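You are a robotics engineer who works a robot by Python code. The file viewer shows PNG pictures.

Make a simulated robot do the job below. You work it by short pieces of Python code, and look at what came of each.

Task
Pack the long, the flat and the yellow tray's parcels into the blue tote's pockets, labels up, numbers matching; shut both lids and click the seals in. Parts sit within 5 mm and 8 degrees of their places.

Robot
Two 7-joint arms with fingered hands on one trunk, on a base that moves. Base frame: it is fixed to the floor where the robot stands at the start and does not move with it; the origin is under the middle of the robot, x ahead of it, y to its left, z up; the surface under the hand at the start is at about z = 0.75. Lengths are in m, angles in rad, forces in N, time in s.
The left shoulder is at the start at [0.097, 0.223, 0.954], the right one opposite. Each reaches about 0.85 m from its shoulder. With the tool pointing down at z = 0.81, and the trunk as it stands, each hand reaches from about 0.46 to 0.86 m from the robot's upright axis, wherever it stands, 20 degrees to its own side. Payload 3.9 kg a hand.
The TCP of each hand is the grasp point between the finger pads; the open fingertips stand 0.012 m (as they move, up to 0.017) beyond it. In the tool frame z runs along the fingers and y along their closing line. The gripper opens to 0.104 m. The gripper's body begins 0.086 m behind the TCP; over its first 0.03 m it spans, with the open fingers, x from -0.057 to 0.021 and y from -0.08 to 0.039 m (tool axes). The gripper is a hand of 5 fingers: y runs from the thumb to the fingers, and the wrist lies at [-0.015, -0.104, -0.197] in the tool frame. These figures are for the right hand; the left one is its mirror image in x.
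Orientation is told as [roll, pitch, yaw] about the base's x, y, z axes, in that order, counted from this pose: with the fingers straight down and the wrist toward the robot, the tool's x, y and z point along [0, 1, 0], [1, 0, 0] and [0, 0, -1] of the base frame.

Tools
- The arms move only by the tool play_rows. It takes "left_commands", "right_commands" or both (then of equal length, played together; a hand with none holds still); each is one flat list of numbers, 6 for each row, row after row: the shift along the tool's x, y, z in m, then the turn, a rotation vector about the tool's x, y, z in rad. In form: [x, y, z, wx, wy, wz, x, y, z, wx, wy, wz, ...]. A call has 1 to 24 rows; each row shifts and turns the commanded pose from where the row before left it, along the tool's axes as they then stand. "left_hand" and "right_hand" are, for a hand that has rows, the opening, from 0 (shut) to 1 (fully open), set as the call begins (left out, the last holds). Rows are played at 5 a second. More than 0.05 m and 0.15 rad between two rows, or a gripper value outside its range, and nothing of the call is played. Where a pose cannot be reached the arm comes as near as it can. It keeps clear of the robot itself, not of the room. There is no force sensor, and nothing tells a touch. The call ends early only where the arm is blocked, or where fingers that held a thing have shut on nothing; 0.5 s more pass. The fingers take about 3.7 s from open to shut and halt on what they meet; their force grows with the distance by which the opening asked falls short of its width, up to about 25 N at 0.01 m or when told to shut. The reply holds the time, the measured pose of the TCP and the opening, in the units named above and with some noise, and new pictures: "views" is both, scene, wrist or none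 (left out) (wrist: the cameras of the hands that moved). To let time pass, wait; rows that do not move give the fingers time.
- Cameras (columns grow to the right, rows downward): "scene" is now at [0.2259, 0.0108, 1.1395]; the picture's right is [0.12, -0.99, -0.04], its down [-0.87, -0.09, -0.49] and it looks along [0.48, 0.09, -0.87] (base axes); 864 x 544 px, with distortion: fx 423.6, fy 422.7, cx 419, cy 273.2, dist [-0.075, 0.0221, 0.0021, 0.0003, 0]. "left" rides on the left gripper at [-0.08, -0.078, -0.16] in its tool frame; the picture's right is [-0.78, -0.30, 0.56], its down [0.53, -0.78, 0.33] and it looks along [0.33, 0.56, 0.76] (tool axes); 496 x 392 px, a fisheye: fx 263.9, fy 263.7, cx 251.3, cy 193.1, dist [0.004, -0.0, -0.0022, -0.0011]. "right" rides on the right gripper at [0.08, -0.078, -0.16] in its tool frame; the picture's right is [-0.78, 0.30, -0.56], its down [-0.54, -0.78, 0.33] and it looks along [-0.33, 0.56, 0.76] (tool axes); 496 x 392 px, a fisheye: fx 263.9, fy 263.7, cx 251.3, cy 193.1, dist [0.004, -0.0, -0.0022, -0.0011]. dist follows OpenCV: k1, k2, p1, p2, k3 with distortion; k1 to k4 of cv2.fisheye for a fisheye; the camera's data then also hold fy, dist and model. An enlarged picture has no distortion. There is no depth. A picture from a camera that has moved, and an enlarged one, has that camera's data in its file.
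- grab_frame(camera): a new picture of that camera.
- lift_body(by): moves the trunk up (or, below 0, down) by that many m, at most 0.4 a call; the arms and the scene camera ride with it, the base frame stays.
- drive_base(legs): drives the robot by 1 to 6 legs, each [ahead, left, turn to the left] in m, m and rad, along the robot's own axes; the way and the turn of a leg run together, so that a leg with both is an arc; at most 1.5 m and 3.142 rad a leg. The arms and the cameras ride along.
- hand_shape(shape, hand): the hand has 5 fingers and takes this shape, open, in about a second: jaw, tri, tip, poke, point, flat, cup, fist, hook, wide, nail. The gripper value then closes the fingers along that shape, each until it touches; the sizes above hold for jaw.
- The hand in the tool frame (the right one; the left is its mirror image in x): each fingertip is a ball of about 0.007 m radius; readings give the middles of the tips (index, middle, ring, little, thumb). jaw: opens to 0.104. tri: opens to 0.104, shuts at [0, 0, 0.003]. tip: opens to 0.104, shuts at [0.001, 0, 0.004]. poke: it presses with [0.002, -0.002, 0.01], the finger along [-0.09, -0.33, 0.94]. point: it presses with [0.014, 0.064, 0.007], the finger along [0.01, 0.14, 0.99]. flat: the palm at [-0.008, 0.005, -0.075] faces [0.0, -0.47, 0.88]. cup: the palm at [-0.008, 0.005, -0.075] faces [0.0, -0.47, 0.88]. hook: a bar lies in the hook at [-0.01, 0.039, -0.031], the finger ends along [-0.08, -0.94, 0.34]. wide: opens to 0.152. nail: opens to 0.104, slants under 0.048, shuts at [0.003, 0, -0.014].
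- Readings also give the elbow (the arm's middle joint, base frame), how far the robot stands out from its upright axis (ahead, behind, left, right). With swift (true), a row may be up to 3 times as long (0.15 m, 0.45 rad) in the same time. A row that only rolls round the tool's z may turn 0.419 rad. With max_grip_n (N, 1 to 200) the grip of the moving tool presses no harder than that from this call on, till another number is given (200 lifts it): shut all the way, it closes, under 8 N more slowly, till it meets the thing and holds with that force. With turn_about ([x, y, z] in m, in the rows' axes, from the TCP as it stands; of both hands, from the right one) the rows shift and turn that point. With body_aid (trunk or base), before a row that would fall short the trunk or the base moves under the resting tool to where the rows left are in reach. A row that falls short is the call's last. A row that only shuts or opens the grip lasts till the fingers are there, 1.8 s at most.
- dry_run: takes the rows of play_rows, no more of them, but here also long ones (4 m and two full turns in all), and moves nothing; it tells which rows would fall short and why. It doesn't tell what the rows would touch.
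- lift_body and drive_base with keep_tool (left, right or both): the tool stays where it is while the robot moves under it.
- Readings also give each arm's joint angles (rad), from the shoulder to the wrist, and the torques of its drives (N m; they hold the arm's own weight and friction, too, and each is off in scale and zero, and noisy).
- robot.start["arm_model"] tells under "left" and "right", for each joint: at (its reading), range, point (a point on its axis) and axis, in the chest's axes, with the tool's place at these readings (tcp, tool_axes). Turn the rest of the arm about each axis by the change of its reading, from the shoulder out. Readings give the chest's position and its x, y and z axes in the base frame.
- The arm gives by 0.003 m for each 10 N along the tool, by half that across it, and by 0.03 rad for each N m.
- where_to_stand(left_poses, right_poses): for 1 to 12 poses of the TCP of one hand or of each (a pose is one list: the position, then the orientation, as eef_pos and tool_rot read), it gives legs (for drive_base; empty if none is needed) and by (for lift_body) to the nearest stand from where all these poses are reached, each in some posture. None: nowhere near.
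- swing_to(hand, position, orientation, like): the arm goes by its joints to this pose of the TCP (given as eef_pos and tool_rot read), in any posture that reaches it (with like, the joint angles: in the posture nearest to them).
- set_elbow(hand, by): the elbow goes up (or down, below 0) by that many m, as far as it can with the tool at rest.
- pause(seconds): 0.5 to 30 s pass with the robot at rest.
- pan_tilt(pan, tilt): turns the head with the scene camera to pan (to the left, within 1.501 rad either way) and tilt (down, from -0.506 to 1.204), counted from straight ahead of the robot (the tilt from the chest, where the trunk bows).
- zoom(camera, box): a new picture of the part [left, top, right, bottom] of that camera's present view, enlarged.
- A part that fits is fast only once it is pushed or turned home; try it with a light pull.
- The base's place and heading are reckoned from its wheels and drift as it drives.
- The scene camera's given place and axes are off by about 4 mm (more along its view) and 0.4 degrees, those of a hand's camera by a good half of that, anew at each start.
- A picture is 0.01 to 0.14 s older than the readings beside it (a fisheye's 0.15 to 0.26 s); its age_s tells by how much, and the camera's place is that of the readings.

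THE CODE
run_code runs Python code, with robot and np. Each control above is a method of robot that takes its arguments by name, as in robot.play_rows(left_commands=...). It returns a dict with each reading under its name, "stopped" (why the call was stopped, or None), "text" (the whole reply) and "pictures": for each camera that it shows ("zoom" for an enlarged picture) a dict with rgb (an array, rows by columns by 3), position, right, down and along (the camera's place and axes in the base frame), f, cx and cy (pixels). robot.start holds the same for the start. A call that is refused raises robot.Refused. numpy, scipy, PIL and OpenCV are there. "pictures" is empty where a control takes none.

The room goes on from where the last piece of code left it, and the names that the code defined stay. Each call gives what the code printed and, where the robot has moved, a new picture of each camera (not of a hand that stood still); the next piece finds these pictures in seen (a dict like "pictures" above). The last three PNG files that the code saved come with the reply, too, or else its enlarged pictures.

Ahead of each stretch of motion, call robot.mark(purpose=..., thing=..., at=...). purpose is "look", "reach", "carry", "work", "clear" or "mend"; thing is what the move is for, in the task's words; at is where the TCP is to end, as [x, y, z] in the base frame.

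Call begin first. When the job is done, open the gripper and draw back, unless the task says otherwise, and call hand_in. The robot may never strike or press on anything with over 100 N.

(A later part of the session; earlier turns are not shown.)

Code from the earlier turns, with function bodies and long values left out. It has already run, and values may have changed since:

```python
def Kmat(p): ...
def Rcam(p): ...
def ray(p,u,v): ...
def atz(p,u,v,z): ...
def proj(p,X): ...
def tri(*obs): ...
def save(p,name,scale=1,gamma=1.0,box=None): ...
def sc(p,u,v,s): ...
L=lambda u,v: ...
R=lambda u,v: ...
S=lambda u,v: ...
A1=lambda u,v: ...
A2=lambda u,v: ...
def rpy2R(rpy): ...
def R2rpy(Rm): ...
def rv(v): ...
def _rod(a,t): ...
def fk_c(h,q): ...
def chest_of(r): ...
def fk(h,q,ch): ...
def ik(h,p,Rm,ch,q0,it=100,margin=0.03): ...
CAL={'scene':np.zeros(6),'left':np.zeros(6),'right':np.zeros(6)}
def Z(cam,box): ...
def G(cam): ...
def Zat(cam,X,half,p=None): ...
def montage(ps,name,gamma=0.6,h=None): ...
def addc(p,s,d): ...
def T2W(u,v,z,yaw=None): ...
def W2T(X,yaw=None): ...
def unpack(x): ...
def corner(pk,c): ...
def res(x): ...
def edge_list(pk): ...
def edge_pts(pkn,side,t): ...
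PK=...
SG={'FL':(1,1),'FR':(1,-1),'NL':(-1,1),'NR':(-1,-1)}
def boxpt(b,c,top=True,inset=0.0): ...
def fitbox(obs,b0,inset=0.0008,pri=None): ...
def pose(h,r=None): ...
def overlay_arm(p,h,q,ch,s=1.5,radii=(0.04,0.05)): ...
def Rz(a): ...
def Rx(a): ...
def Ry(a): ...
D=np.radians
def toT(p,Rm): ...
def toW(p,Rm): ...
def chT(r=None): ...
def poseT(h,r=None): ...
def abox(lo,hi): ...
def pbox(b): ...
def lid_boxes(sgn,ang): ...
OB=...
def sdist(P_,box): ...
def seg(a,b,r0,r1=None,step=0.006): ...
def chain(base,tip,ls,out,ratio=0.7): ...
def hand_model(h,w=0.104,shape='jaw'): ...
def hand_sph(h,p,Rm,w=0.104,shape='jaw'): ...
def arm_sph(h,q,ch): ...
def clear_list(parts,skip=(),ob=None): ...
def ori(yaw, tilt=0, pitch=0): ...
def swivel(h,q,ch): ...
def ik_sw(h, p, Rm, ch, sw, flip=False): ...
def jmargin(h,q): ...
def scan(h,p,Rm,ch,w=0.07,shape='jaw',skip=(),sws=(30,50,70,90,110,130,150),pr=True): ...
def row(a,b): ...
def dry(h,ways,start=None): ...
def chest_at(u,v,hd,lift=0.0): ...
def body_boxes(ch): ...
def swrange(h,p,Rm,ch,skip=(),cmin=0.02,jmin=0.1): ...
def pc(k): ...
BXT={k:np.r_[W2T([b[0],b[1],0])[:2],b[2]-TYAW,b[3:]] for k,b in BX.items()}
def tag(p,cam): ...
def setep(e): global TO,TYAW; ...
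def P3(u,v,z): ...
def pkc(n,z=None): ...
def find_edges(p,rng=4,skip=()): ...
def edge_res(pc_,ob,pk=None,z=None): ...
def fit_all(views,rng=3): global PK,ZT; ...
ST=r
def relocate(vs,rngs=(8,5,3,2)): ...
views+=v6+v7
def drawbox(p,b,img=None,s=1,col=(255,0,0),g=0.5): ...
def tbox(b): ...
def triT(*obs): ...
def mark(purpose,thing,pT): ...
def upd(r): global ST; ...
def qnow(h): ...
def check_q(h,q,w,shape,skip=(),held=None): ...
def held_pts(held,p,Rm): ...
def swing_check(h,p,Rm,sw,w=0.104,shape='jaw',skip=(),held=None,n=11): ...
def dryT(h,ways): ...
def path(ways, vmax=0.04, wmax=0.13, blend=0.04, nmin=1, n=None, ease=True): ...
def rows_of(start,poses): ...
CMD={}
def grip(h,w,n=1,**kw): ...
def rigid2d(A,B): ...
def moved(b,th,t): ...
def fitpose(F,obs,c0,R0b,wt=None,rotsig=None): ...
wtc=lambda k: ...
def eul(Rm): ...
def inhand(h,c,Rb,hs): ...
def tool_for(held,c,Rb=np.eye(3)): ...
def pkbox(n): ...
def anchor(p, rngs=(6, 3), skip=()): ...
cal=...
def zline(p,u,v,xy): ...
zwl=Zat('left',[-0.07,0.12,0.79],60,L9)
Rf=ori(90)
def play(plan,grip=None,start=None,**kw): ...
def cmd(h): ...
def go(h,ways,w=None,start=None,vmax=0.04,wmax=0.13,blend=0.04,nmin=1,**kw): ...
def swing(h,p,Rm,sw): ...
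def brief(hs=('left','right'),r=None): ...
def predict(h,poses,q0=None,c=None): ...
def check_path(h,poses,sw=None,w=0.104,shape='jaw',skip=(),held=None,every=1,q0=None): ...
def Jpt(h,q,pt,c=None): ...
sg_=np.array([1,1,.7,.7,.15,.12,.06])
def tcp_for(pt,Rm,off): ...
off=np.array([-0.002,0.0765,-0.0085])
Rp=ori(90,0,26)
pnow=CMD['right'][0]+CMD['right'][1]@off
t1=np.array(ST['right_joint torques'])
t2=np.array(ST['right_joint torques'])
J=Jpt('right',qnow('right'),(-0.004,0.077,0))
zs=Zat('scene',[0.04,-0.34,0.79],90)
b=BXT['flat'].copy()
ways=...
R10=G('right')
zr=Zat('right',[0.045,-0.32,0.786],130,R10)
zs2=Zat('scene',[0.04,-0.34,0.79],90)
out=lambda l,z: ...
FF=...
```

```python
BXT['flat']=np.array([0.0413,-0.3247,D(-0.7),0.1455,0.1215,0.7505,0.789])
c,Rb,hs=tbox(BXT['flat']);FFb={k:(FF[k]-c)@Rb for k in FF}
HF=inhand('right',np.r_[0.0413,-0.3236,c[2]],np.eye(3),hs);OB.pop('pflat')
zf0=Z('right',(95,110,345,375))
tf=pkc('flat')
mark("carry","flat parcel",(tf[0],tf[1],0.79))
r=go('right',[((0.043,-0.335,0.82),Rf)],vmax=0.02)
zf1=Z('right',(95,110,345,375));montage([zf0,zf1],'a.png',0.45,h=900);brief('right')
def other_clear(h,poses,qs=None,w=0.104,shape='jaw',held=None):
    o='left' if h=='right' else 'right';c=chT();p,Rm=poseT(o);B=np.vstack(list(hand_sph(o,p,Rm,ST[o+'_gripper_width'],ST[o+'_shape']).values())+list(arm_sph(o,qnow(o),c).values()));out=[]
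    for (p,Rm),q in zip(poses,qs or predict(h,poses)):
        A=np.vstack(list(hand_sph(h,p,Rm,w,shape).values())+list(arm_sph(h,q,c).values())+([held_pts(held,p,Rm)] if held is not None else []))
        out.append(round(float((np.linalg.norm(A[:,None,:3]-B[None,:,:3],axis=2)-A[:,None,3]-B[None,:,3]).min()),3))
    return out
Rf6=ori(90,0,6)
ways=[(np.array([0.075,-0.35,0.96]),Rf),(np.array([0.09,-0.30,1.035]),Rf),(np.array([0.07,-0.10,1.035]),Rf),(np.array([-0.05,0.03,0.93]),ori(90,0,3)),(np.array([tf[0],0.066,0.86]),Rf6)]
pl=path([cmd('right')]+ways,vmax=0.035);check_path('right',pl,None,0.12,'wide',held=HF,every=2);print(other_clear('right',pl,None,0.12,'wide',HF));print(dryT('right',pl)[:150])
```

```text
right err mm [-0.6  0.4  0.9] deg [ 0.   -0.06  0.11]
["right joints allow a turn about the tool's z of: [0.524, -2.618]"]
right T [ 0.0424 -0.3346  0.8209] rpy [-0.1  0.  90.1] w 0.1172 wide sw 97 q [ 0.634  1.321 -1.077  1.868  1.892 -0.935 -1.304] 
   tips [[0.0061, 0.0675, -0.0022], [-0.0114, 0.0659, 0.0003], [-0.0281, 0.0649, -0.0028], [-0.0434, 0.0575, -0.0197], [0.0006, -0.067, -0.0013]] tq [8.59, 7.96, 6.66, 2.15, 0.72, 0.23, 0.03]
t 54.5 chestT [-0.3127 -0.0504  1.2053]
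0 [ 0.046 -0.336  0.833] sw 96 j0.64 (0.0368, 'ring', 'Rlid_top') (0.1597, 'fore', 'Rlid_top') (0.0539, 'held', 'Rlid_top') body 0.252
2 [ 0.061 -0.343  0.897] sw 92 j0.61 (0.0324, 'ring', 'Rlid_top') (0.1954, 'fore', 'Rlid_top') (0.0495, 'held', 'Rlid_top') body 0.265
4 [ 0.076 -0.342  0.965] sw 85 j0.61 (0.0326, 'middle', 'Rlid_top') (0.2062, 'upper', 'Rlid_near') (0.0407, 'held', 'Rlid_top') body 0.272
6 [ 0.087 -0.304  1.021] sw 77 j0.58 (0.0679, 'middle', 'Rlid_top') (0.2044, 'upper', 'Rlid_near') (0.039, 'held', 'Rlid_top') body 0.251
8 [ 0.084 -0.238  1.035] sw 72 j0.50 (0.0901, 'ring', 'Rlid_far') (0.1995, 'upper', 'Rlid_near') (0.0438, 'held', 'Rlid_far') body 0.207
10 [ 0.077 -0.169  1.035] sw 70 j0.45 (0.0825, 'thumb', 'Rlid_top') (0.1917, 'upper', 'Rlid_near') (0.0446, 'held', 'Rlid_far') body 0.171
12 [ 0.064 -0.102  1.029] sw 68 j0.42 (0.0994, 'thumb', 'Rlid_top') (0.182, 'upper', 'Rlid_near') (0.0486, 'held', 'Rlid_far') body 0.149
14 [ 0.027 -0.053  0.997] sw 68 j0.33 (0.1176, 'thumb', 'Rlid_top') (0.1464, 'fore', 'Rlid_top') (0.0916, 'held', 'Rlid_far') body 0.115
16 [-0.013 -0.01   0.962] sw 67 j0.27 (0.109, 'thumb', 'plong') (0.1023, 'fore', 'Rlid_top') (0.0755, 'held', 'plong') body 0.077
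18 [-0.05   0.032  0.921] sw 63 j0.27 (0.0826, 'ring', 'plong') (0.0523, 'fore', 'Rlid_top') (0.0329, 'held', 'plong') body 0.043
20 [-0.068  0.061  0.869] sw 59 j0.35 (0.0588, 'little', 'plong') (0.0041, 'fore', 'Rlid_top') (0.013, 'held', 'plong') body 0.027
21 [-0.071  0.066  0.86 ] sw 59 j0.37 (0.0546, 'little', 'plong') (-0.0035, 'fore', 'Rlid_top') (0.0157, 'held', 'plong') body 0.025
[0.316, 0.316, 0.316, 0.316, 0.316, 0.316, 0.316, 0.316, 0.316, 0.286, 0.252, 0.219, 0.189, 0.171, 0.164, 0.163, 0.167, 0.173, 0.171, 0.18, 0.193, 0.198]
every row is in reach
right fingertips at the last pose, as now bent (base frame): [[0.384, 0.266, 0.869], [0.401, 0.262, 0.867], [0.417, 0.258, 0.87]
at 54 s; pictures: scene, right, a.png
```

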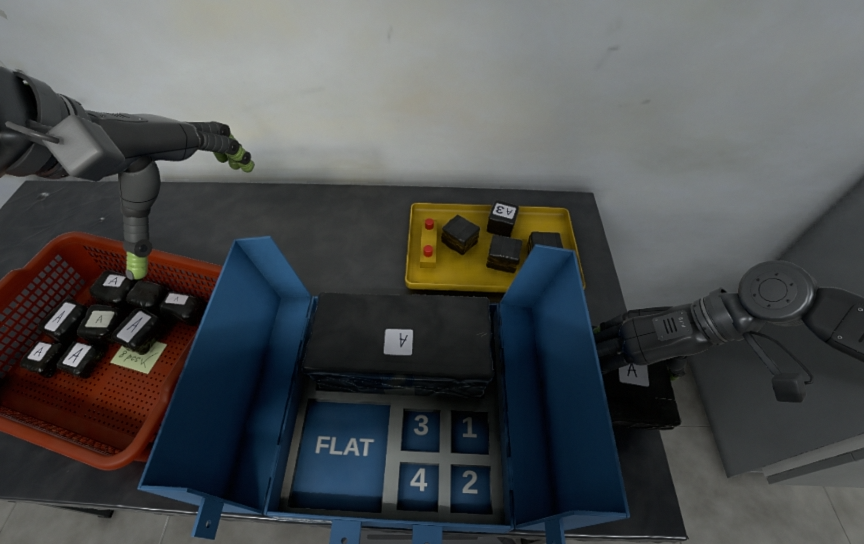

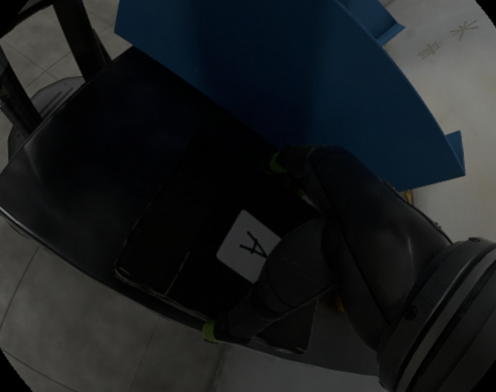

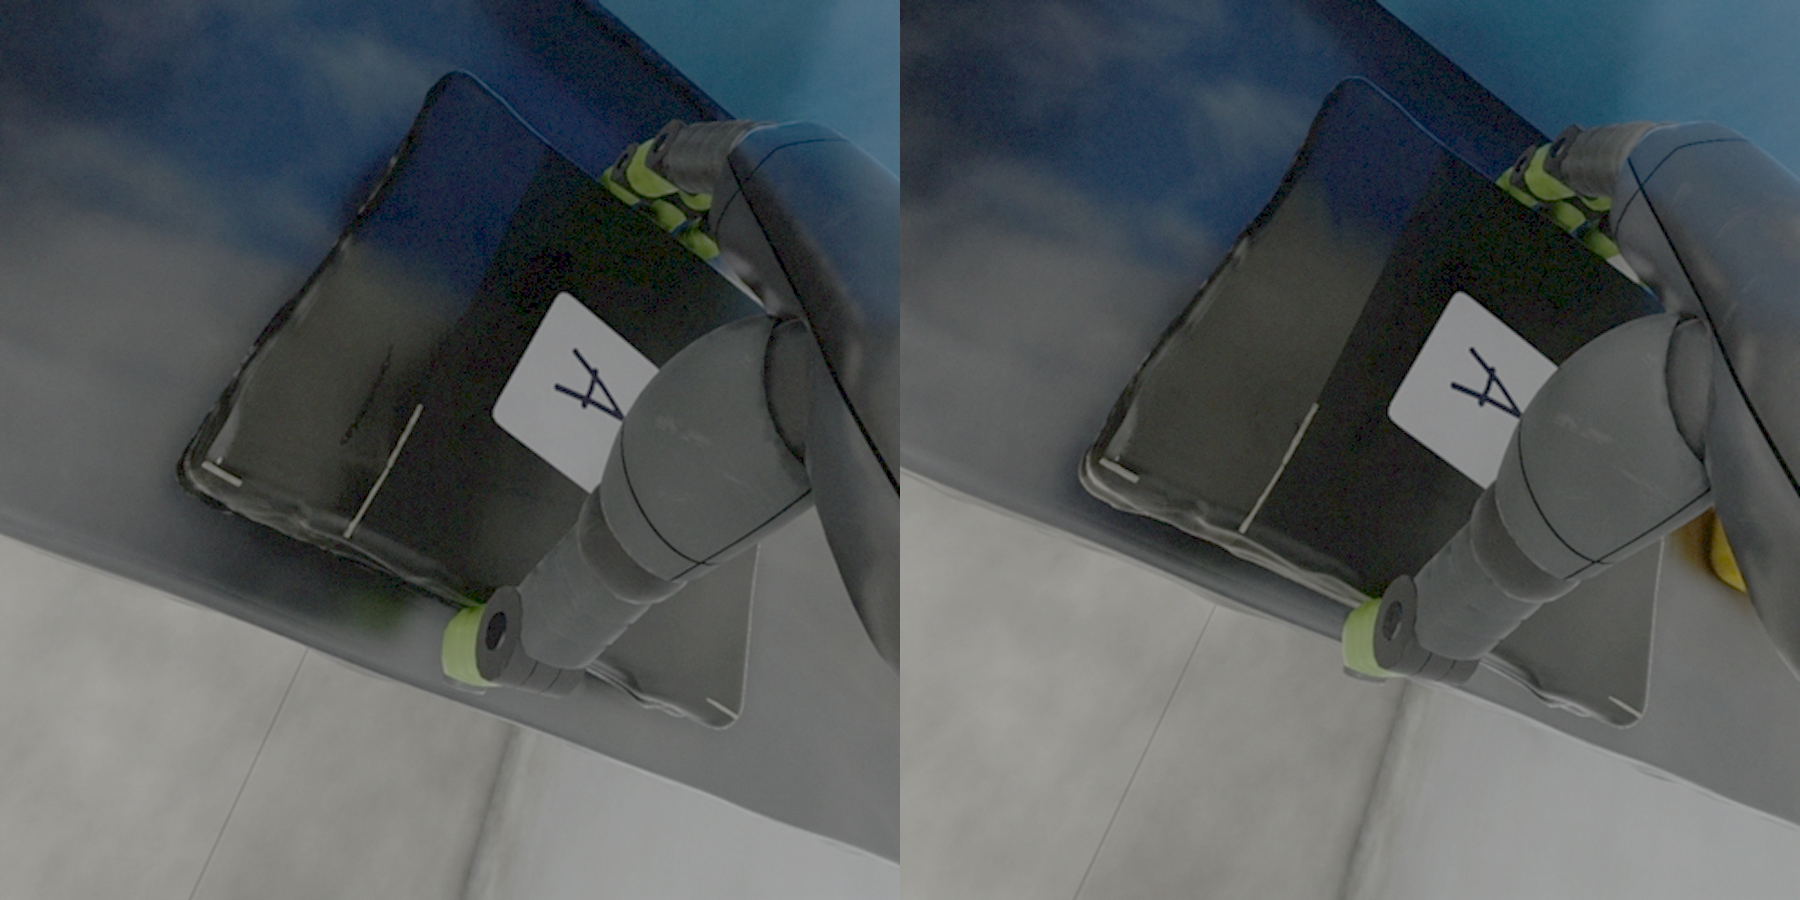

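```python
def swing_check(h,p,Rm,sw,w=0.104,shape='jaw',skip=(),held=None,n=9,q0=None):
    c=chT();q1=ik_sw(h,np.array(p,float),Rm,c,sw);q0=qnow(h) if q0 is None else q0;print('goal q',q1,'margin %.2f'%jmargin(h,q1));bb=body_boxes(c)
    qs=[q0+t*(q1-q0) for t in np.linspace(0,1,n)];ps=[fk(h,q,c)[:2] for q in qs];oc=other_clear(h,ps,qs,w,shape,held)
    for q,(p_,R_),o in zip(qs,ps,oc):print('  ',check_q(h,q,w,shape,skip,held)[0],np.round(p_,3),np.round(np.degrees(R2rpy(R_))),'body %.3f other %.3f'%(clear_list({**hand_sph(h,p_,R_,w,shape),'f':arm_sph(h,q,c)['fore']},ob=bb)[0][0],o))
    return q1
w1=[(np.array([0.075,-0.35,0.96]),Rf),(np.array([0.10,-0.28,1.05]),Rf)]
pl=path([cmd('right')]+w1,vmax=0.035);qa=predict('right',pl)[-1]
pb=np.array([-0.04,0.03,0.94])
qb=swing_check('right',pb,Rf6,112,0.12,'wide',held=HF,q0=qa)
w2=[(np.array([tf[0],0.066,0.88]),Rf6),(np.array([tf[0],0.071,0.795]),Rf6)]
pl2=path([(pb,Rf6)]+w2,vmax=0.03);check_path('right',pl2,None,0.12,'wide',held=HF,q0=qb)
```

```text
goal q [ 1.7901  0.3631 -2.066   2.2498  0.9142 -0.4622  0.7436] margin 0.26
   (0.0644, 'held', 'Rlid_far') [ 0.1  -0.28  1.05] [-0.  0. 90.] body 0.244 other 0.316
   (0.0395, 'held', 'Rlid_far') [ 0.112 -0.228  1.032] [-0.  1. 85.] body 0.215 other 0.311
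   (0.0275, 'held', 'Rlid_far') [ 0.117 -0.175  1.018] [-2.  1. 82.] body 0.192 other 0.261
   (0.0205, 'held', 'Rlid_far') [ 0.113 -0.122  1.007] [-3.  0. 80.] body 0.175 other 0.215
   (0.0393, 'held', 'Rlid_far') [ 0.099 -0.072  0.997] [-5. -2. 79.] body 0.159 other 0.175
   (0.0845, 'held', 'Rlid_far') [ 0.076 -0.029  0.987] [-5. -4. 80.] body 0.136 other 0.140
   (0.0825, 'held', 'plong') [0.043 0.005 0.975] [-5. -6. 82.] body 0.108 other 0.125
   (0.0691, 'held', 'plong') [0.003 0.026 0.959] [-3. -7. 86.] body 0.080 other 0.139
   (0.0495, 'held', 'plong') [-0.04  0.03  0.94] [ 0. -6. 90.] body 0.052 other 0.162
0 [-0.045  0.036  0.931] sw 110 j0.27 (0.0911, 'thumb', 'plong') (0.1543, 'fore', 'Rlid_top') (0.0402, 'held', 'plong') body 0.048
1 [-0.055  0.048  0.91 ] sw 106 j0.29 (0.0784, 'ring', 'plong') (0.1385, 'fore', 'Rlid_top') (0.0193, 'held', 'plong') body 0.038
2 [-0.065  0.06   0.885] sw 103 j0.33 (0.0654, 'ring', 'plong') (0.1175, 'fore', 'Rlid_top') (0.0102, 'held', 'plong') body 0.030
3 [-0.07   0.067  0.857] sw 100 j0.38 (0.0518, 'little', 'plong') (0.0934, 'fore', 'Rlid_top') (0.0149, 'held', 'plong') body 0.026
4 [-0.071  0.069  0.827] sw 98 j0.44 (0.0278, 'middle', 'Llid_back') (0.069, 'fore', 'Rlid_top') (0.0151, 'held', 'wN') body 0.027
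5 [-0.071  0.07   0.804] sw 97 j0.48 (0.01, 'middle', 'wL') (0.0497, 'fore', 'Rlid_top') (0.0029, 'held', 'insert') body 0.038
6 [-0.071  0.071  0.795] sw 96 j0.47 (0.0072, 'ring', 'wL') (0.0428, 'fore', 'Rlid_top') (-0.0059, 'held', 'insert') body 0.043
at 54 s; pictures: none, as the robot has not moved
```

```python
w1=[(np.array([0.075,-0.35,0.96]),Rf),(np.array([0.10,-0.28,1.068]),Rf)]
r=go('right',w1,vmax=0.035);brief('right')
pb=np.array([-0.04,0.025,0.97])
qb=swing_check('right',pb,Rf6,118,0.12,'wide',held=HF,n=7)
if ST['right_gripper_width']>0.114:
    r=swing('right',pb,Rf6,118);brief('right')
    w2=[(np.array([tf[0]-0.003,0.062,0.90]),Rf6),(np.array([tf[0],0.069,0.83]),Rf6),(np.array([tf[0],0.071,0.795]),Rf6)]
    check_path('right',path([cmd('right')]+w2,vmax=0.03),None,0.12,'wide',held=HF)
    zf1=Z('right',(95,110,345,375));save(zf1,'a.png',2,0.45)
```

```text
right err mm [-0.4  1.7  0.1] deg [-0.06  0.06  0.11]
["right joints allow a turn about the tool's z of: [3.665, -2.443]"]
right T [ 0.0996 -0.2783  1.0681] rpy [ 0.1  0.1 90.1] w 0.1169 wide sw 70 q [ 1.173  1.141 -0.843  1.904  1.981 -1.492 -0.766] 
   tips [[0.0055, 0.0653, -0.0013], [-0.0107, 0.0647, 0.0007], [-0.0283, 0.0654, -0.0024], [-0.0434, 0.0575, -0.0197], [-0.0005, -0.0682, -0.0025]] tq [10.83, 4.05, 7.8, 0.46, 0.72, 0.87, 0.07]
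t 57.5 chestT [-0.314  -0.0509  1.2057]
goal q [ 1.9424  0.357  -2.1006  2.278   1.005  -0.3868  0.7645] margin 0.24
   (0.0838, 'held', 'Rlid_far') [ 0.096 -0.279  1.07 ] [-0.  0. 90.] body 0.241 other 0.316
   (0.063, 'held', 'Rlid_far') [ 0.113 -0.205  1.054] [-1.  1. 84.] body 0.202 other 0.284
   (0.0537, 'held', 'Rlid_far') [ 0.114 -0.13   1.042] [-4. -1. 80.] body 0.176 other 0.213
   (0.0667, 'held', 'Rlid_far') [ 0.097 -0.062  1.033] [-6. -4. 79.] body 0.153 other 0.153
   (0.1153, 'held', 'Rlid_far') [ 0.062 -0.008  1.019] [-6. -6. 81.] body 0.122 other 0.111
   (0.106, 'held', 'plong') [0.014 0.024 0.998] [-4. -8. 85.] body 0.086 other 0.114
   (0.0795, 'held', 'plong') [-0.04   0.025  0.97 ] [ 0. -6. 90.] body 0.053 other 0.147
right T [-0.0402  0.0243  0.9692] rpy [-0.2 -6.1 90.2] w 0.1169 wide sw 116 q [ 1.916  0.377 -2.07   2.292  1.014 -0.419  0.738] 
   tips [[0.0064, 0.0658, -0.001], [-0.0107, 0.0647, 0.0007], [-0.0281, 0.0639, -0.0017], [-0.0434, 0.0575, -0.0197], [0.0, -0.0682, -0.003]] tq [12.56, 0.84, 6.61, -0.56, -0.24, 0.85, 0.02]
t 60.9 chestT [-0.3134 -0.0494  1.2042]
0 [-0.045  0.03   0.96 ] sw 114 j0.23 (0.1154, 'thumb', 'plong') (0.1798, 'fore', 'Rlid_top') (0.0698, 'held', 'plong') body 0.048
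1 [-0.055  0.042  0.939] sw 110 j0.25 (0.1037, 'ring', 'plong') (0.1639, 'fore', 'Rlid_top') (0.0481, 'held', 'plong') body 0.039
2 [-0.066  0.053  0.914] sw 106 j0.27 (0.0872, 'ring', 'plong') (0.1439, 'fore', 'Rlid_top') (0.0256, 'held', 'plong') body 0.029
3 [-0.071  0.062  0.886] sw 103 j0.32 (0.0711, 'ring', 'plong') (0.1204, 'fore', 'Rlid_top') (0.0166, 'held', 'plong') body 0.024
4 [-0.072  0.066  0.857] sw 101 j0.37 (0.0535, 'little', 'plong') (0.0956, 'fore', 'Rlid_top') (0.0169, 'held', 'plong') body 0.025
5 [-0.071  0.069  0.827] sw 99 j0.44 (0.0281, 'middle', 'Llid_back') (0.0715, 'fore', 'Rlid_top') (0.0148, 'held', 'wN') body 0.027
6 [-0.071  0.07   0.804] sw 98 j0.47 (0.01, 'middle', 'wL') (0.0523, 'fore', 'Rlid_top') (0.0029, 'held', 'insert') body 0.038
7 [-0.071  0.071  0.795] sw 97 j0.46 (0.0072, 'ring', 'wL') (0.0453, 'fore', 'Rlid_top') (-0.0059, 'held', 'insert') body 0.043
at 61 s; pictures: scene, right, a.png
```

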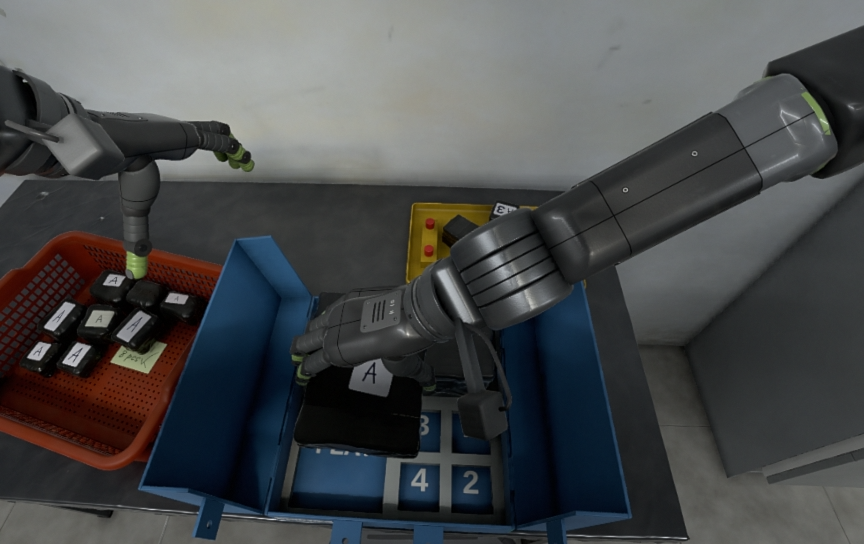

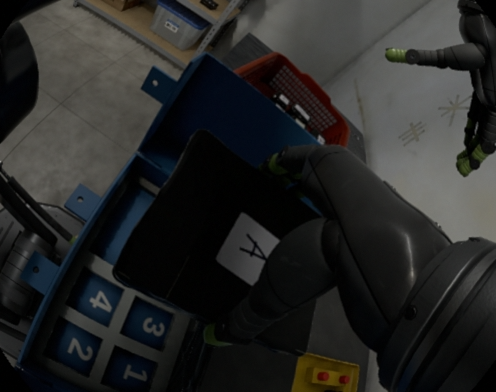

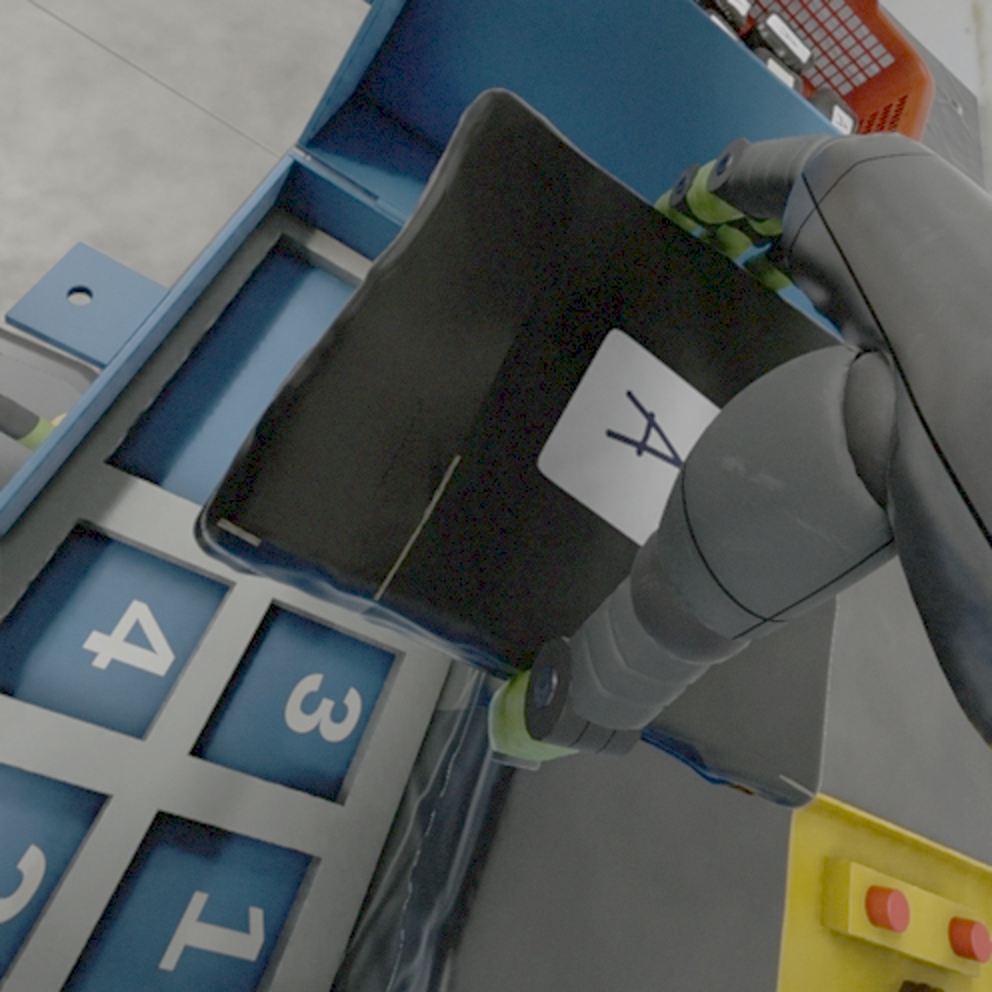

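```python
zf1['skip']=('long',);zwl['skip']=('long',);zc_=Z('right',(20,230,220,392));zc_['skip']=('long',)
views+=[zf1,zwl,zc_];s=fit_all(views,5);s=fit_all(views,2.5);print(CAL,PK);print([np.round(p['e']*1000,1) for p in views[-3:]])
p,Rm=poseT('right');cb=(p+Rm@HF[0],Rm@HF[1],HF[2])
za=Zat('scene',cb[0],120);zl=Zat('left',cb[0],75)
save(drawbox(za,cb,s=1.5,g=0.4),'a.png');save(drawbox(zl,cb,s=2,g=0.4),'b.png')
```

```text
fit [152, 112, 47, 75, 96, 112, 114, 74, 56, 70, 100, 111, 123, 85, 78, 131, 121, 132, 98, 132, 122, 148, 129, 104, 93, 117, 56, 65, 83] rms 0.77 ZT 0.7687 [array([ 0.44 ,  0.125, -0.16 ]), array([ 0.438 ,  0.1222, -0.1622])]
fit [152, 112, 49, 75, 97, 114, 114, 74, 58, 70, 102, 113, 124, 88, 78, 131, 122, 133, 101, 129, 123, 148, 126, 103, 94, 117, 57, 64, 80] rms 0.75 ZT 0.7687 [array([ 0.44 ,  0.125, -0.16 ]), array([ 0.438 ,  0.1222, -0.1622])]
{'scene': array([-0.001 ,  0.0012,  0.0026,  0.0033, -0.007 , -0.0006]), 'left': array([-0.001 ,  0.0003, -0.0054, -0.0022, -0.0001,  0.0036]), 'right': array([ 0.0012, -0.0004,  0.0017,  0.0009, -0.0005,  0.0012])} {'long': array([ 0.0186,  0.146 , -0.1308,  0.1307]), 'flat': array([-0.146 ,  0.0053,  0.0119,  0.1397]), '3': array([-0.0643, -0.0027, -0.0639, -0.0082]), '1': array([-0.0643, -0.0028, -0.1358, -0.0801]), '4': array([-0.1408, -0.0796, -0.0639, -0.0082]), '2': array([-0.1411, -0.0796, -0.1359, -0.0802])}
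[array([-0.2,  0. ,  0.3,  0.4, -0.1,  0.8]), array([ 0.2, -0.3,  0.1,  2.7,  0.5, -0.1]), array([-0. , -0.2, -0. ,  0.8,  0.3,  1. ])]
at 61 s; pictures: a.png, b.png
```

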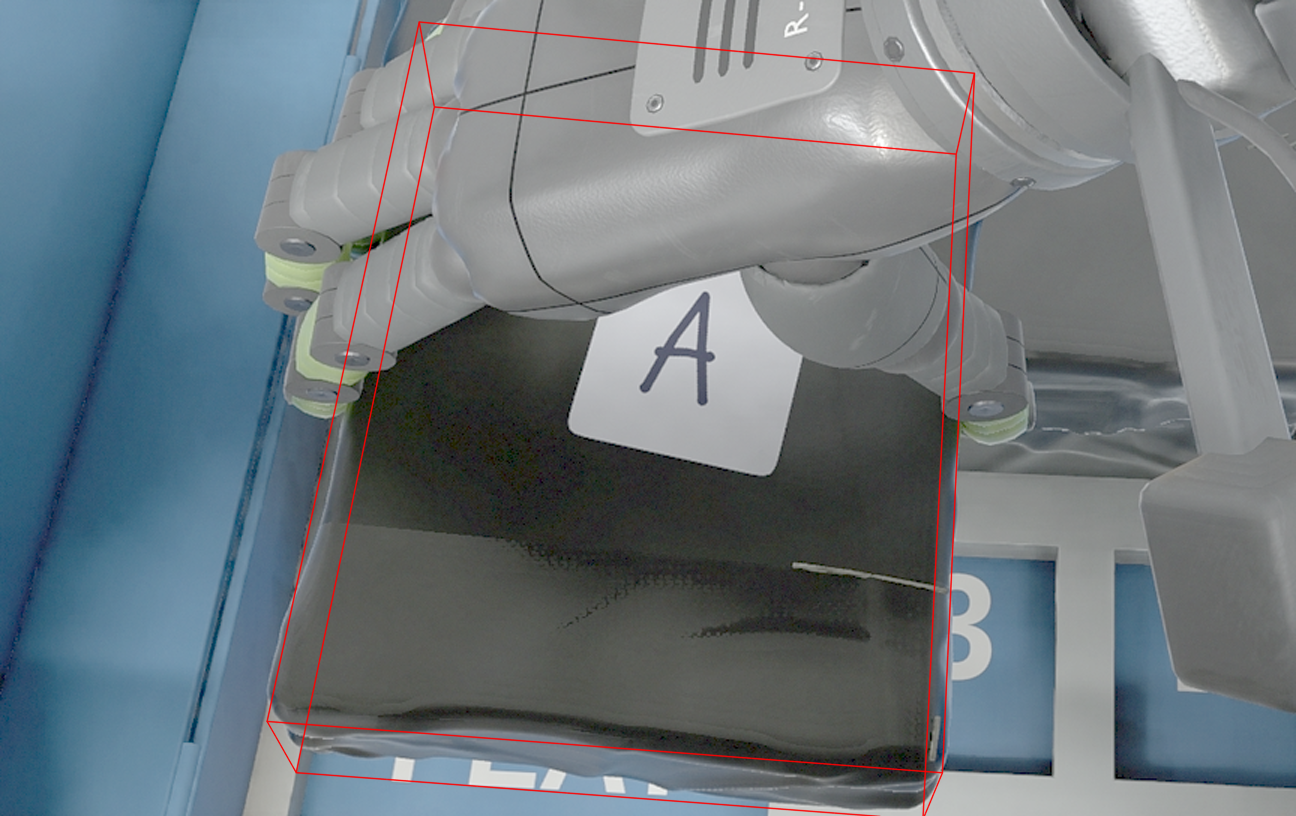

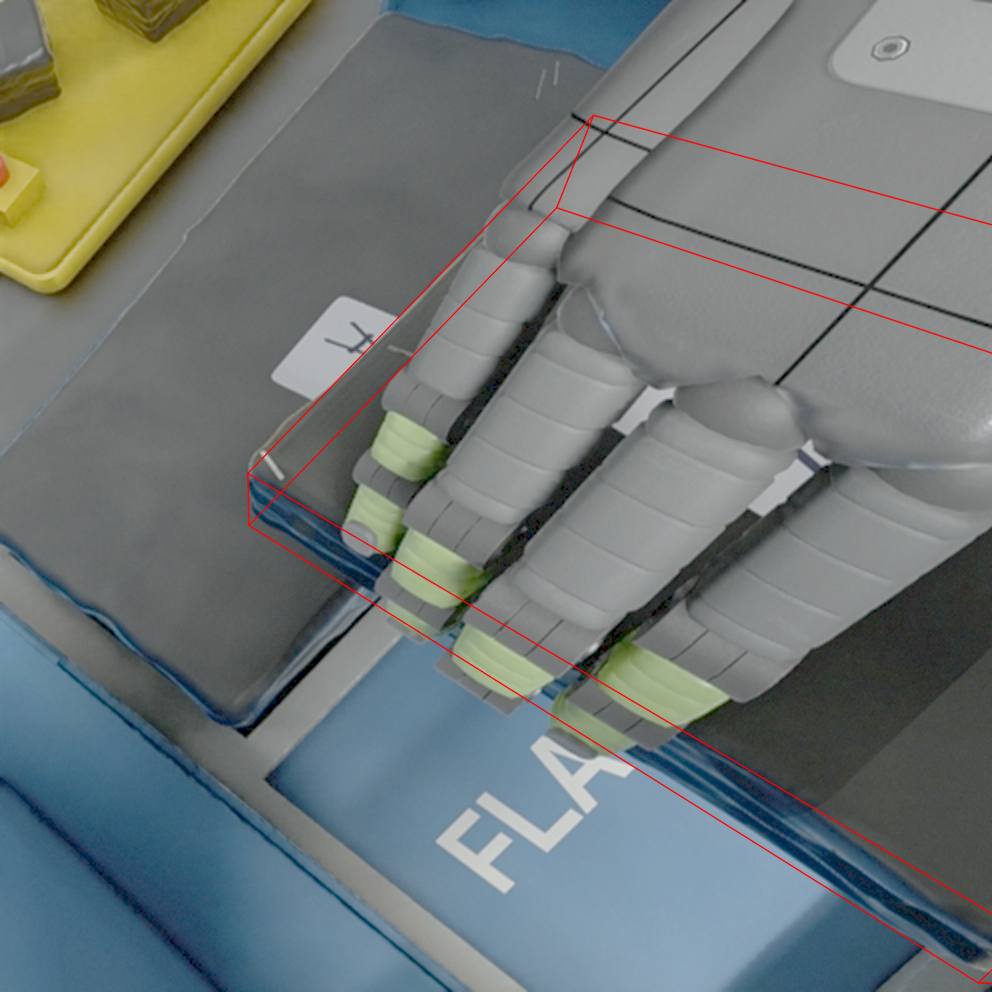

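```python
c,Rb,hs=tbox(BXT['flat'])
for k,(a,z) in {'cNR1':((113,522),.7885),'cNR2':((149,541),.7885),'cFR1':((625,756),.7885),'cFR2':((655,770),.7885),'NL':((380,115),.7865)}.items():FFb[k]=(atz(*sc(zr,*a,2),z)-c)@Rb
ob=[(zf1,2,{'f1':(629,393),'f2':(608,433),'s2':(459,457),'s3':(377,599),'lNR':(538,464),'lNL':(616,328),'cNR1':(219,523),'cNR2':(260,543),'cFR1':(781,776),'cFR2':(811,795),'NL':(499,88)}),
(za,1.5,{'apex':(706,295),'f1':(644,389),'f2':(702,402),'s2':(793,565),'s3':(946,591),'lNR':(772,475),'lNL':(569,430),'cNR1':(932,759),'cNR2':(937,717)})]
c,Rb,e=fitpose(FFb,ob,cb[0],cb[1],wtc);print(c,eul(Rb),e,cb[0],eul(cb[1]))
HF=inhand('right',c,Rb,hs);print(HF[0])
p,Rm=poseT('right')
def on_plane(pic,s,a,p,Rm,ax,val):
    o,d=ray(*sc(cal(pic),*a,s));o=(o-p)@Rm;d=d@Rm;return o+d*(val-o[ax])/d[ax]
for k,a,x in [('mPIP',(297,247),-0.002),('mDIP',(296,305),-0.003),('iPIP',(353,357),0.016),('iDIP',(322,395),0.014),('tIP',(985,408),0.009)]:print(k,on_plane(za,1.5,a,p,Rm,0,x))
for a in [(249,472),(275,430),(320,390),(400,305)]:print('far edge',on_plane(zl,2,a,c,Rb,2,0.017))
for a in [(300,752),(500,768),(700,792),(900,808)]:print('near bottom',on_plane(za,1.5,a,c,Rb,2,-0.017))
for a in [(268,690),(285,620),(310,530),(328,430),(951,740),(952,600),(958,450)]:print('sides',on_plane(za,1.5,a,c,Rb,2,0.014))
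```

```text
[-0.0377  0.0244  0.9608] [ 5.98 -1.17 -0.69] [0.4 0.4 0.6 0.5 0.4 0.5 0.4 0.5 1.  0.2 0.3 1.2 0.8 0.5 0.3 0.7 0.9 0.4 0.2 0.4] [-0.0401  0.025   0.9616] [ 5.9  -0.21 -0.06]
[-0.0024 -0.0007  0.0084]
mPIP [-0.002   0.0669 -0.0479]
mDIP [-0.003   0.0711 -0.0184]
iPIP [ 0.016   0.0537 -0.0423]
iDIP [ 0.014   0.0628 -0.0167]
tIP [ 0.009  -0.0645 -0.0253]
far edge [0.0704 0.0611 0.017 ]
far edge [0.073  0.0483 0.017 ]
far edge [0.072  0.0336 0.017 ]
far edge [0.0727 0.0045 0.017 ]
near bottom [-0.0724  0.0607 -0.017 ]
near bottom [-0.0722  0.0221 -0.017 ]
near bottom [-0.0735 -0.0171 -0.017 ]
near bottom [-0.0733 -0.0563 -0.017 ]
sides [-0.0685  0.0632  0.014 ]
sides [-0.056   0.0629  0.014 ]
sides [-0.0391  0.062   0.014 ]
sides [-0.0195  0.0629  0.014 ]
sides [-0.0669 -0.0628  0.014 ]
sides [-0.0414 -0.0615  0.014 ]
sides [-0.0118 -0.061   0.014 ]
at 61 s; pictures: none, as the robot has not moved
```

```python
tf=pkc('flat');Rt=Rx(D(5))
def flat_at(z,dv=0,du=0): return tool_for(HF,np.array([tf[0]+du,PK['flat'][2]+0.0028+dv,z])-Rt@np.array([0,-HF[2][1],-HF[2][2]]),Rt)
w2=[flat_at(0.865,-0.008,-0.002),flat_at(0.81,-0.001),flat_at(0.777)]
check_path('right',path([cmd('right')]+w2+[flat_at(0.76)],vmax=0.03),None,0.12,'wide',held=HF)
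r=go('right',w2,vmax=0.03,blend=0.02);brief('right')
p,Rm=poseT('right');cb=(p+Rm@HF[0],Rm@HF[1],HF[2])
za=Zat('scene',cb[0],120);zl=Zat('left',cb[0],60);zf1=Z('right',(95,110,345,375))
save(drawbox(za,cb,s=1.5,g=0.4),'a.png');save(np.hstack([drawbox(zf1,cb,s=2,g=0.4),drawbox(zl,cb,s=2,g=0.4)]),'b.png')
```

```text
0 [-0.044  0.03   0.962] sw 115 j0.24 (0.1162, 'thumb', 'plong') (0.1814, 'fore', 'Rlid_top') (0.0713, 'held', 'plong') body 0.049
1 [-0.053  0.04   0.943] sw 112 j0.25 (0.1057, 'thumb', 'plong') (0.1691, 'fore', 'Rlid_top') (0.0523, 'held', 'plong') body 0.042
2 [-0.063  0.052  0.922] sw 108 j0.28 (0.0916, 'ring', 'plong') (0.1546, 'fore', 'Rlid_top') (0.0315, 'held', 'plong') body 0.035
3 [-0.07   0.061  0.898] sw 106 j0.32 (0.0777, 'ring', 'plong') (0.1371, 'fore', 'Rlid_top') (0.015, 'held', 'plong') body 0.029
4 [-0.073  0.068  0.873] sw 103 j0.36 (0.0647, 'little', 'plong') (0.117, 'fore', 'Rlid_top') (0.0158, 'held', 'plong') body 0.028
5 [-0.073  0.071  0.848] sw 102 j0.42 (0.0434, 'middle', 'Llid_back') (0.0953, 'fore', 'Rlid_top') (0.0156, 'held', 'plong') body 0.028
6 [-0.073  0.073  0.822] sw 100 j0.47 (0.0199, 'middle', 'Llid_back') (0.0739, 'fore', 'Rlid_top') (0.0151, 'held', 'plong') body 0.031
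7 [-0.073  0.073  0.801] sw 99 j0.45 (0.0053, 'middle', 'wL') (0.0569, 'fore', 'Rlid_top') (-0.0002, 'held', 'insert') body 0.040
8 [-0.073  0.073  0.793] sw 99 j0.45 (0.0037, 'ring', 'wL') (0.0508, 'fore', 'Rlid_top') (-0.008, 'held', 'insert') body 0.045
right err mm [-0.6 -1.5  1.2] deg [ 0.16  0.02 -0.16]
["right joints allow a turn about the tool's z of: [2.443, -5.411]"]
right T [-0.0732  0.0719  0.8111] rpy [ 1.  -5.3 90.5] w 0.1169 wide sw 99 q [ 1.367  0.197 -2.107  2.023  0.522 -0.555  0.846] 
   tips [[0.0064, 0.0658, -0.001], [-0.0109, 0.0648, -0.0006], [-0.0277, 0.0642, -0.0012], [-0.0434, 0.0575, -0.0197], [0.001, -0.0693, -0.0033]] tq [12.29, -0.56, 7.01, 2.42, -0.56, 0.92, -0.04]
t 62.9 chestT [-0.3123 -0.0484  1.2062]
at 63 s; pictures: scene, right, a.png, b.png
```

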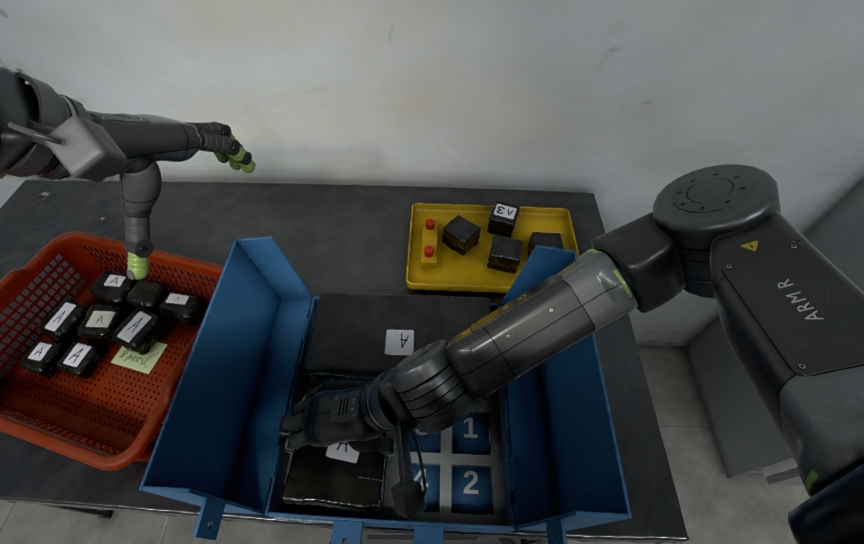

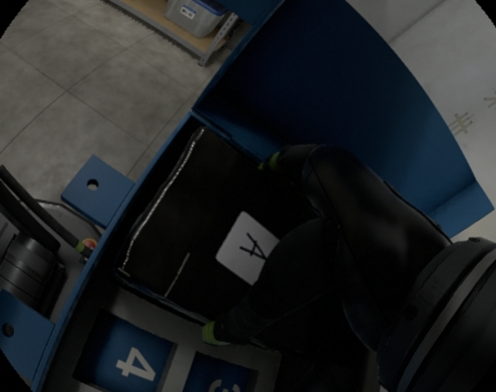

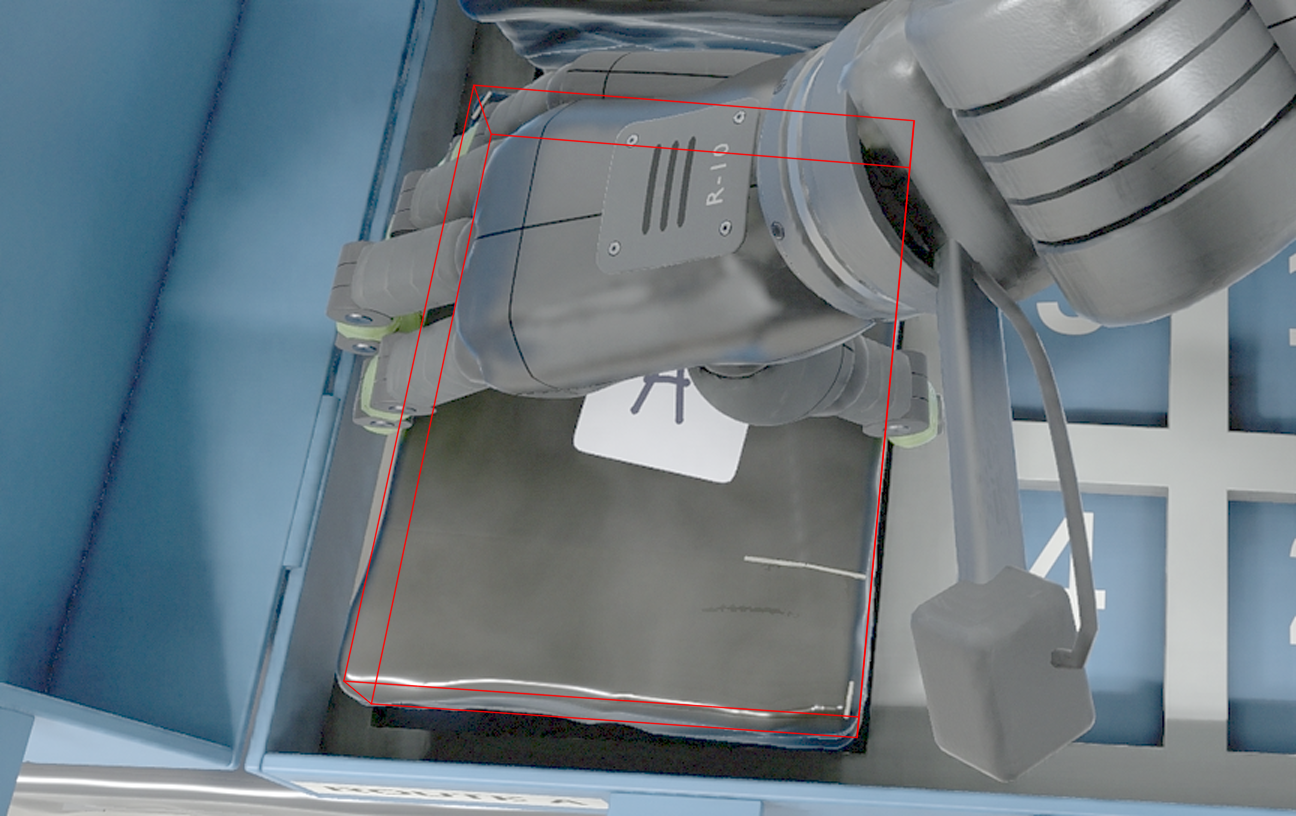

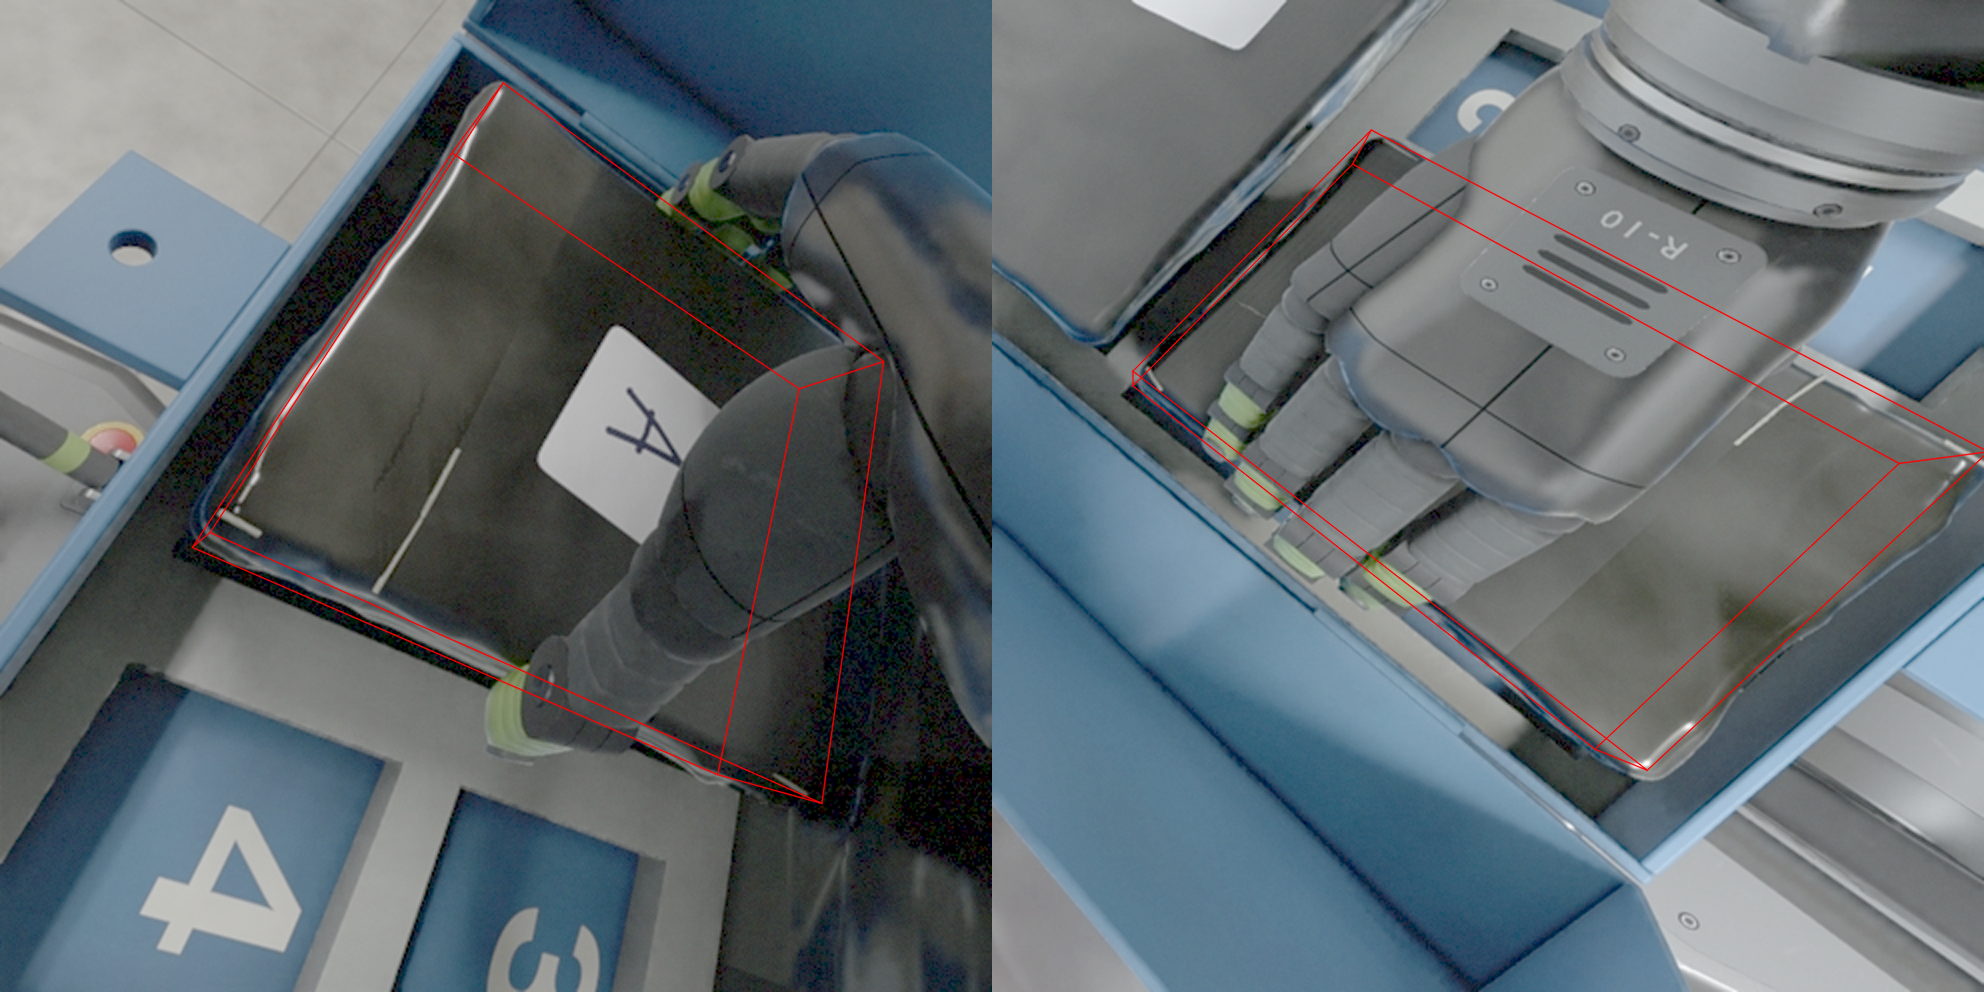

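```python
for p_ in(za,zf1):anchor(p_,skip=('long','flat'))
ob=[(zf1,2,{'f1':(630,389),'f2':(608,429),'s2':(458,450),'s3':(376,591),'lNR':(538,460),'lNL':(617,324),'cNR1':(220,513),'cNR2':(261,535),'cFR1':(777,774),'cFR2':(807,793),'NL':(500,82)}),
(za,1.5,{'f1':(634,412),'f2':(680,421),'s2':(744,558),'s3':(866,577),'lNR':(731,482),'lNL':(574,446),'cNR1':(848,715),'cNR2':(851,682)}),(zl,2,{'s2':(1735-992,444),'s3':(1825-992,378)})]
c,Rb,e=fitpose(FFb,ob,cb[0],cb[1],wtc);print(c,eul(Rb),e,cb[0],eul(cb[1]))
def bottom(c,Rb,hs): return np.array([c+Rb@(hs*[a,b,-1]) for a,b in SG.values()])
print(bottom(c,Rb,hs),PK['flat'])
```

```text
anchor scene 33 [-0.   0.1  0.3  0.1 -0.2 -0.2] rms 0.87
anchor right 19 [-0.   0.3  0.4  0.7  0.6 -0.6] rms 0.41
[-0.073   0.0726  0.8018] [ 4.24  1.87 -0.5 ] [0.4 0.2 0.1 0.7 0.4 0.3 0.7 0.7 1.3 0.5 0.5 0.9 0.9 0.2 0.5 1.  0.8 0.8 0.2 1.2 2.3] [-0.0709  0.072   0.8026] [ 5.16  0.02 -0.16]
[[-0.0002  0.134   0.7847]
 [-0.0016  0.0128  0.7757]
 [-0.1457  0.1353  0.7895]
 [-0.147   0.0141  0.7805]] [-0.146   0.0053  0.0119  0.1397]
at 63 s; pictures: none, as the robot has not moved
```

```python
HF=inhand('right',c,Rb,hs)
r=go('right',[flat_at(0.775,0.0008,0.0003),flat_at(0.7585,0.0008,0.0003)],vmax=0.007,blend=0.002);brief('right')
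p,Rm=poseT('right');cb=(p+Rm@HF[0],Rm@HF[1],HF[2]);print(bottom(*cb))
za=Zat('scene',cb[0],120);zl=Zat('left',cb[0],60);zf1=Z('right',(95,110,345,375))
save(drawbox(za,cb,s=1.5,g=0.4),'a.png');save(np.hstack([drawbox(zf1,cb,s=2,g=0.4),drawbox(zl,cb,s=2,g=0.4)]),'b.png')
```

```text
right err mm [-0.1 -1.  -0.6] deg [-0.27  0.23 -0.25]
["right joints allow a turn about the tool's z of: [1.92, -3.142]"]
right T [-0.0707  0.0725  0.7917] rpy [-0.6 -5.8 90.9] w 0.1168 wide sw 98 q [ 1.307  0.206 -2.114  1.986  0.452 -0.55   0.827] 
   tips [[0.0068, 0.0649, -0.0007], [-0.0109, 0.0648, -0.0006], [-0.0272, 0.0638, -0.0008], [-0.0434, 0.0575, -0.0197], [-0.0003, -0.0687, -0.0028]] tq [11.83, -0.31, 6.54, 2.78, -0.48, 0.67, -0.07]
t 64.5 chestT [-0.3123 -0.0481  1.2062]
[[ 0.0028  0.1351  0.7679]
 [ 0.0022  0.0141  0.7579]
 [-0.1427  0.1358  0.7685]
 [-0.1433  0.0147  0.7585]]
at 64 s; pictures: scene, right, a.png, b.png
```

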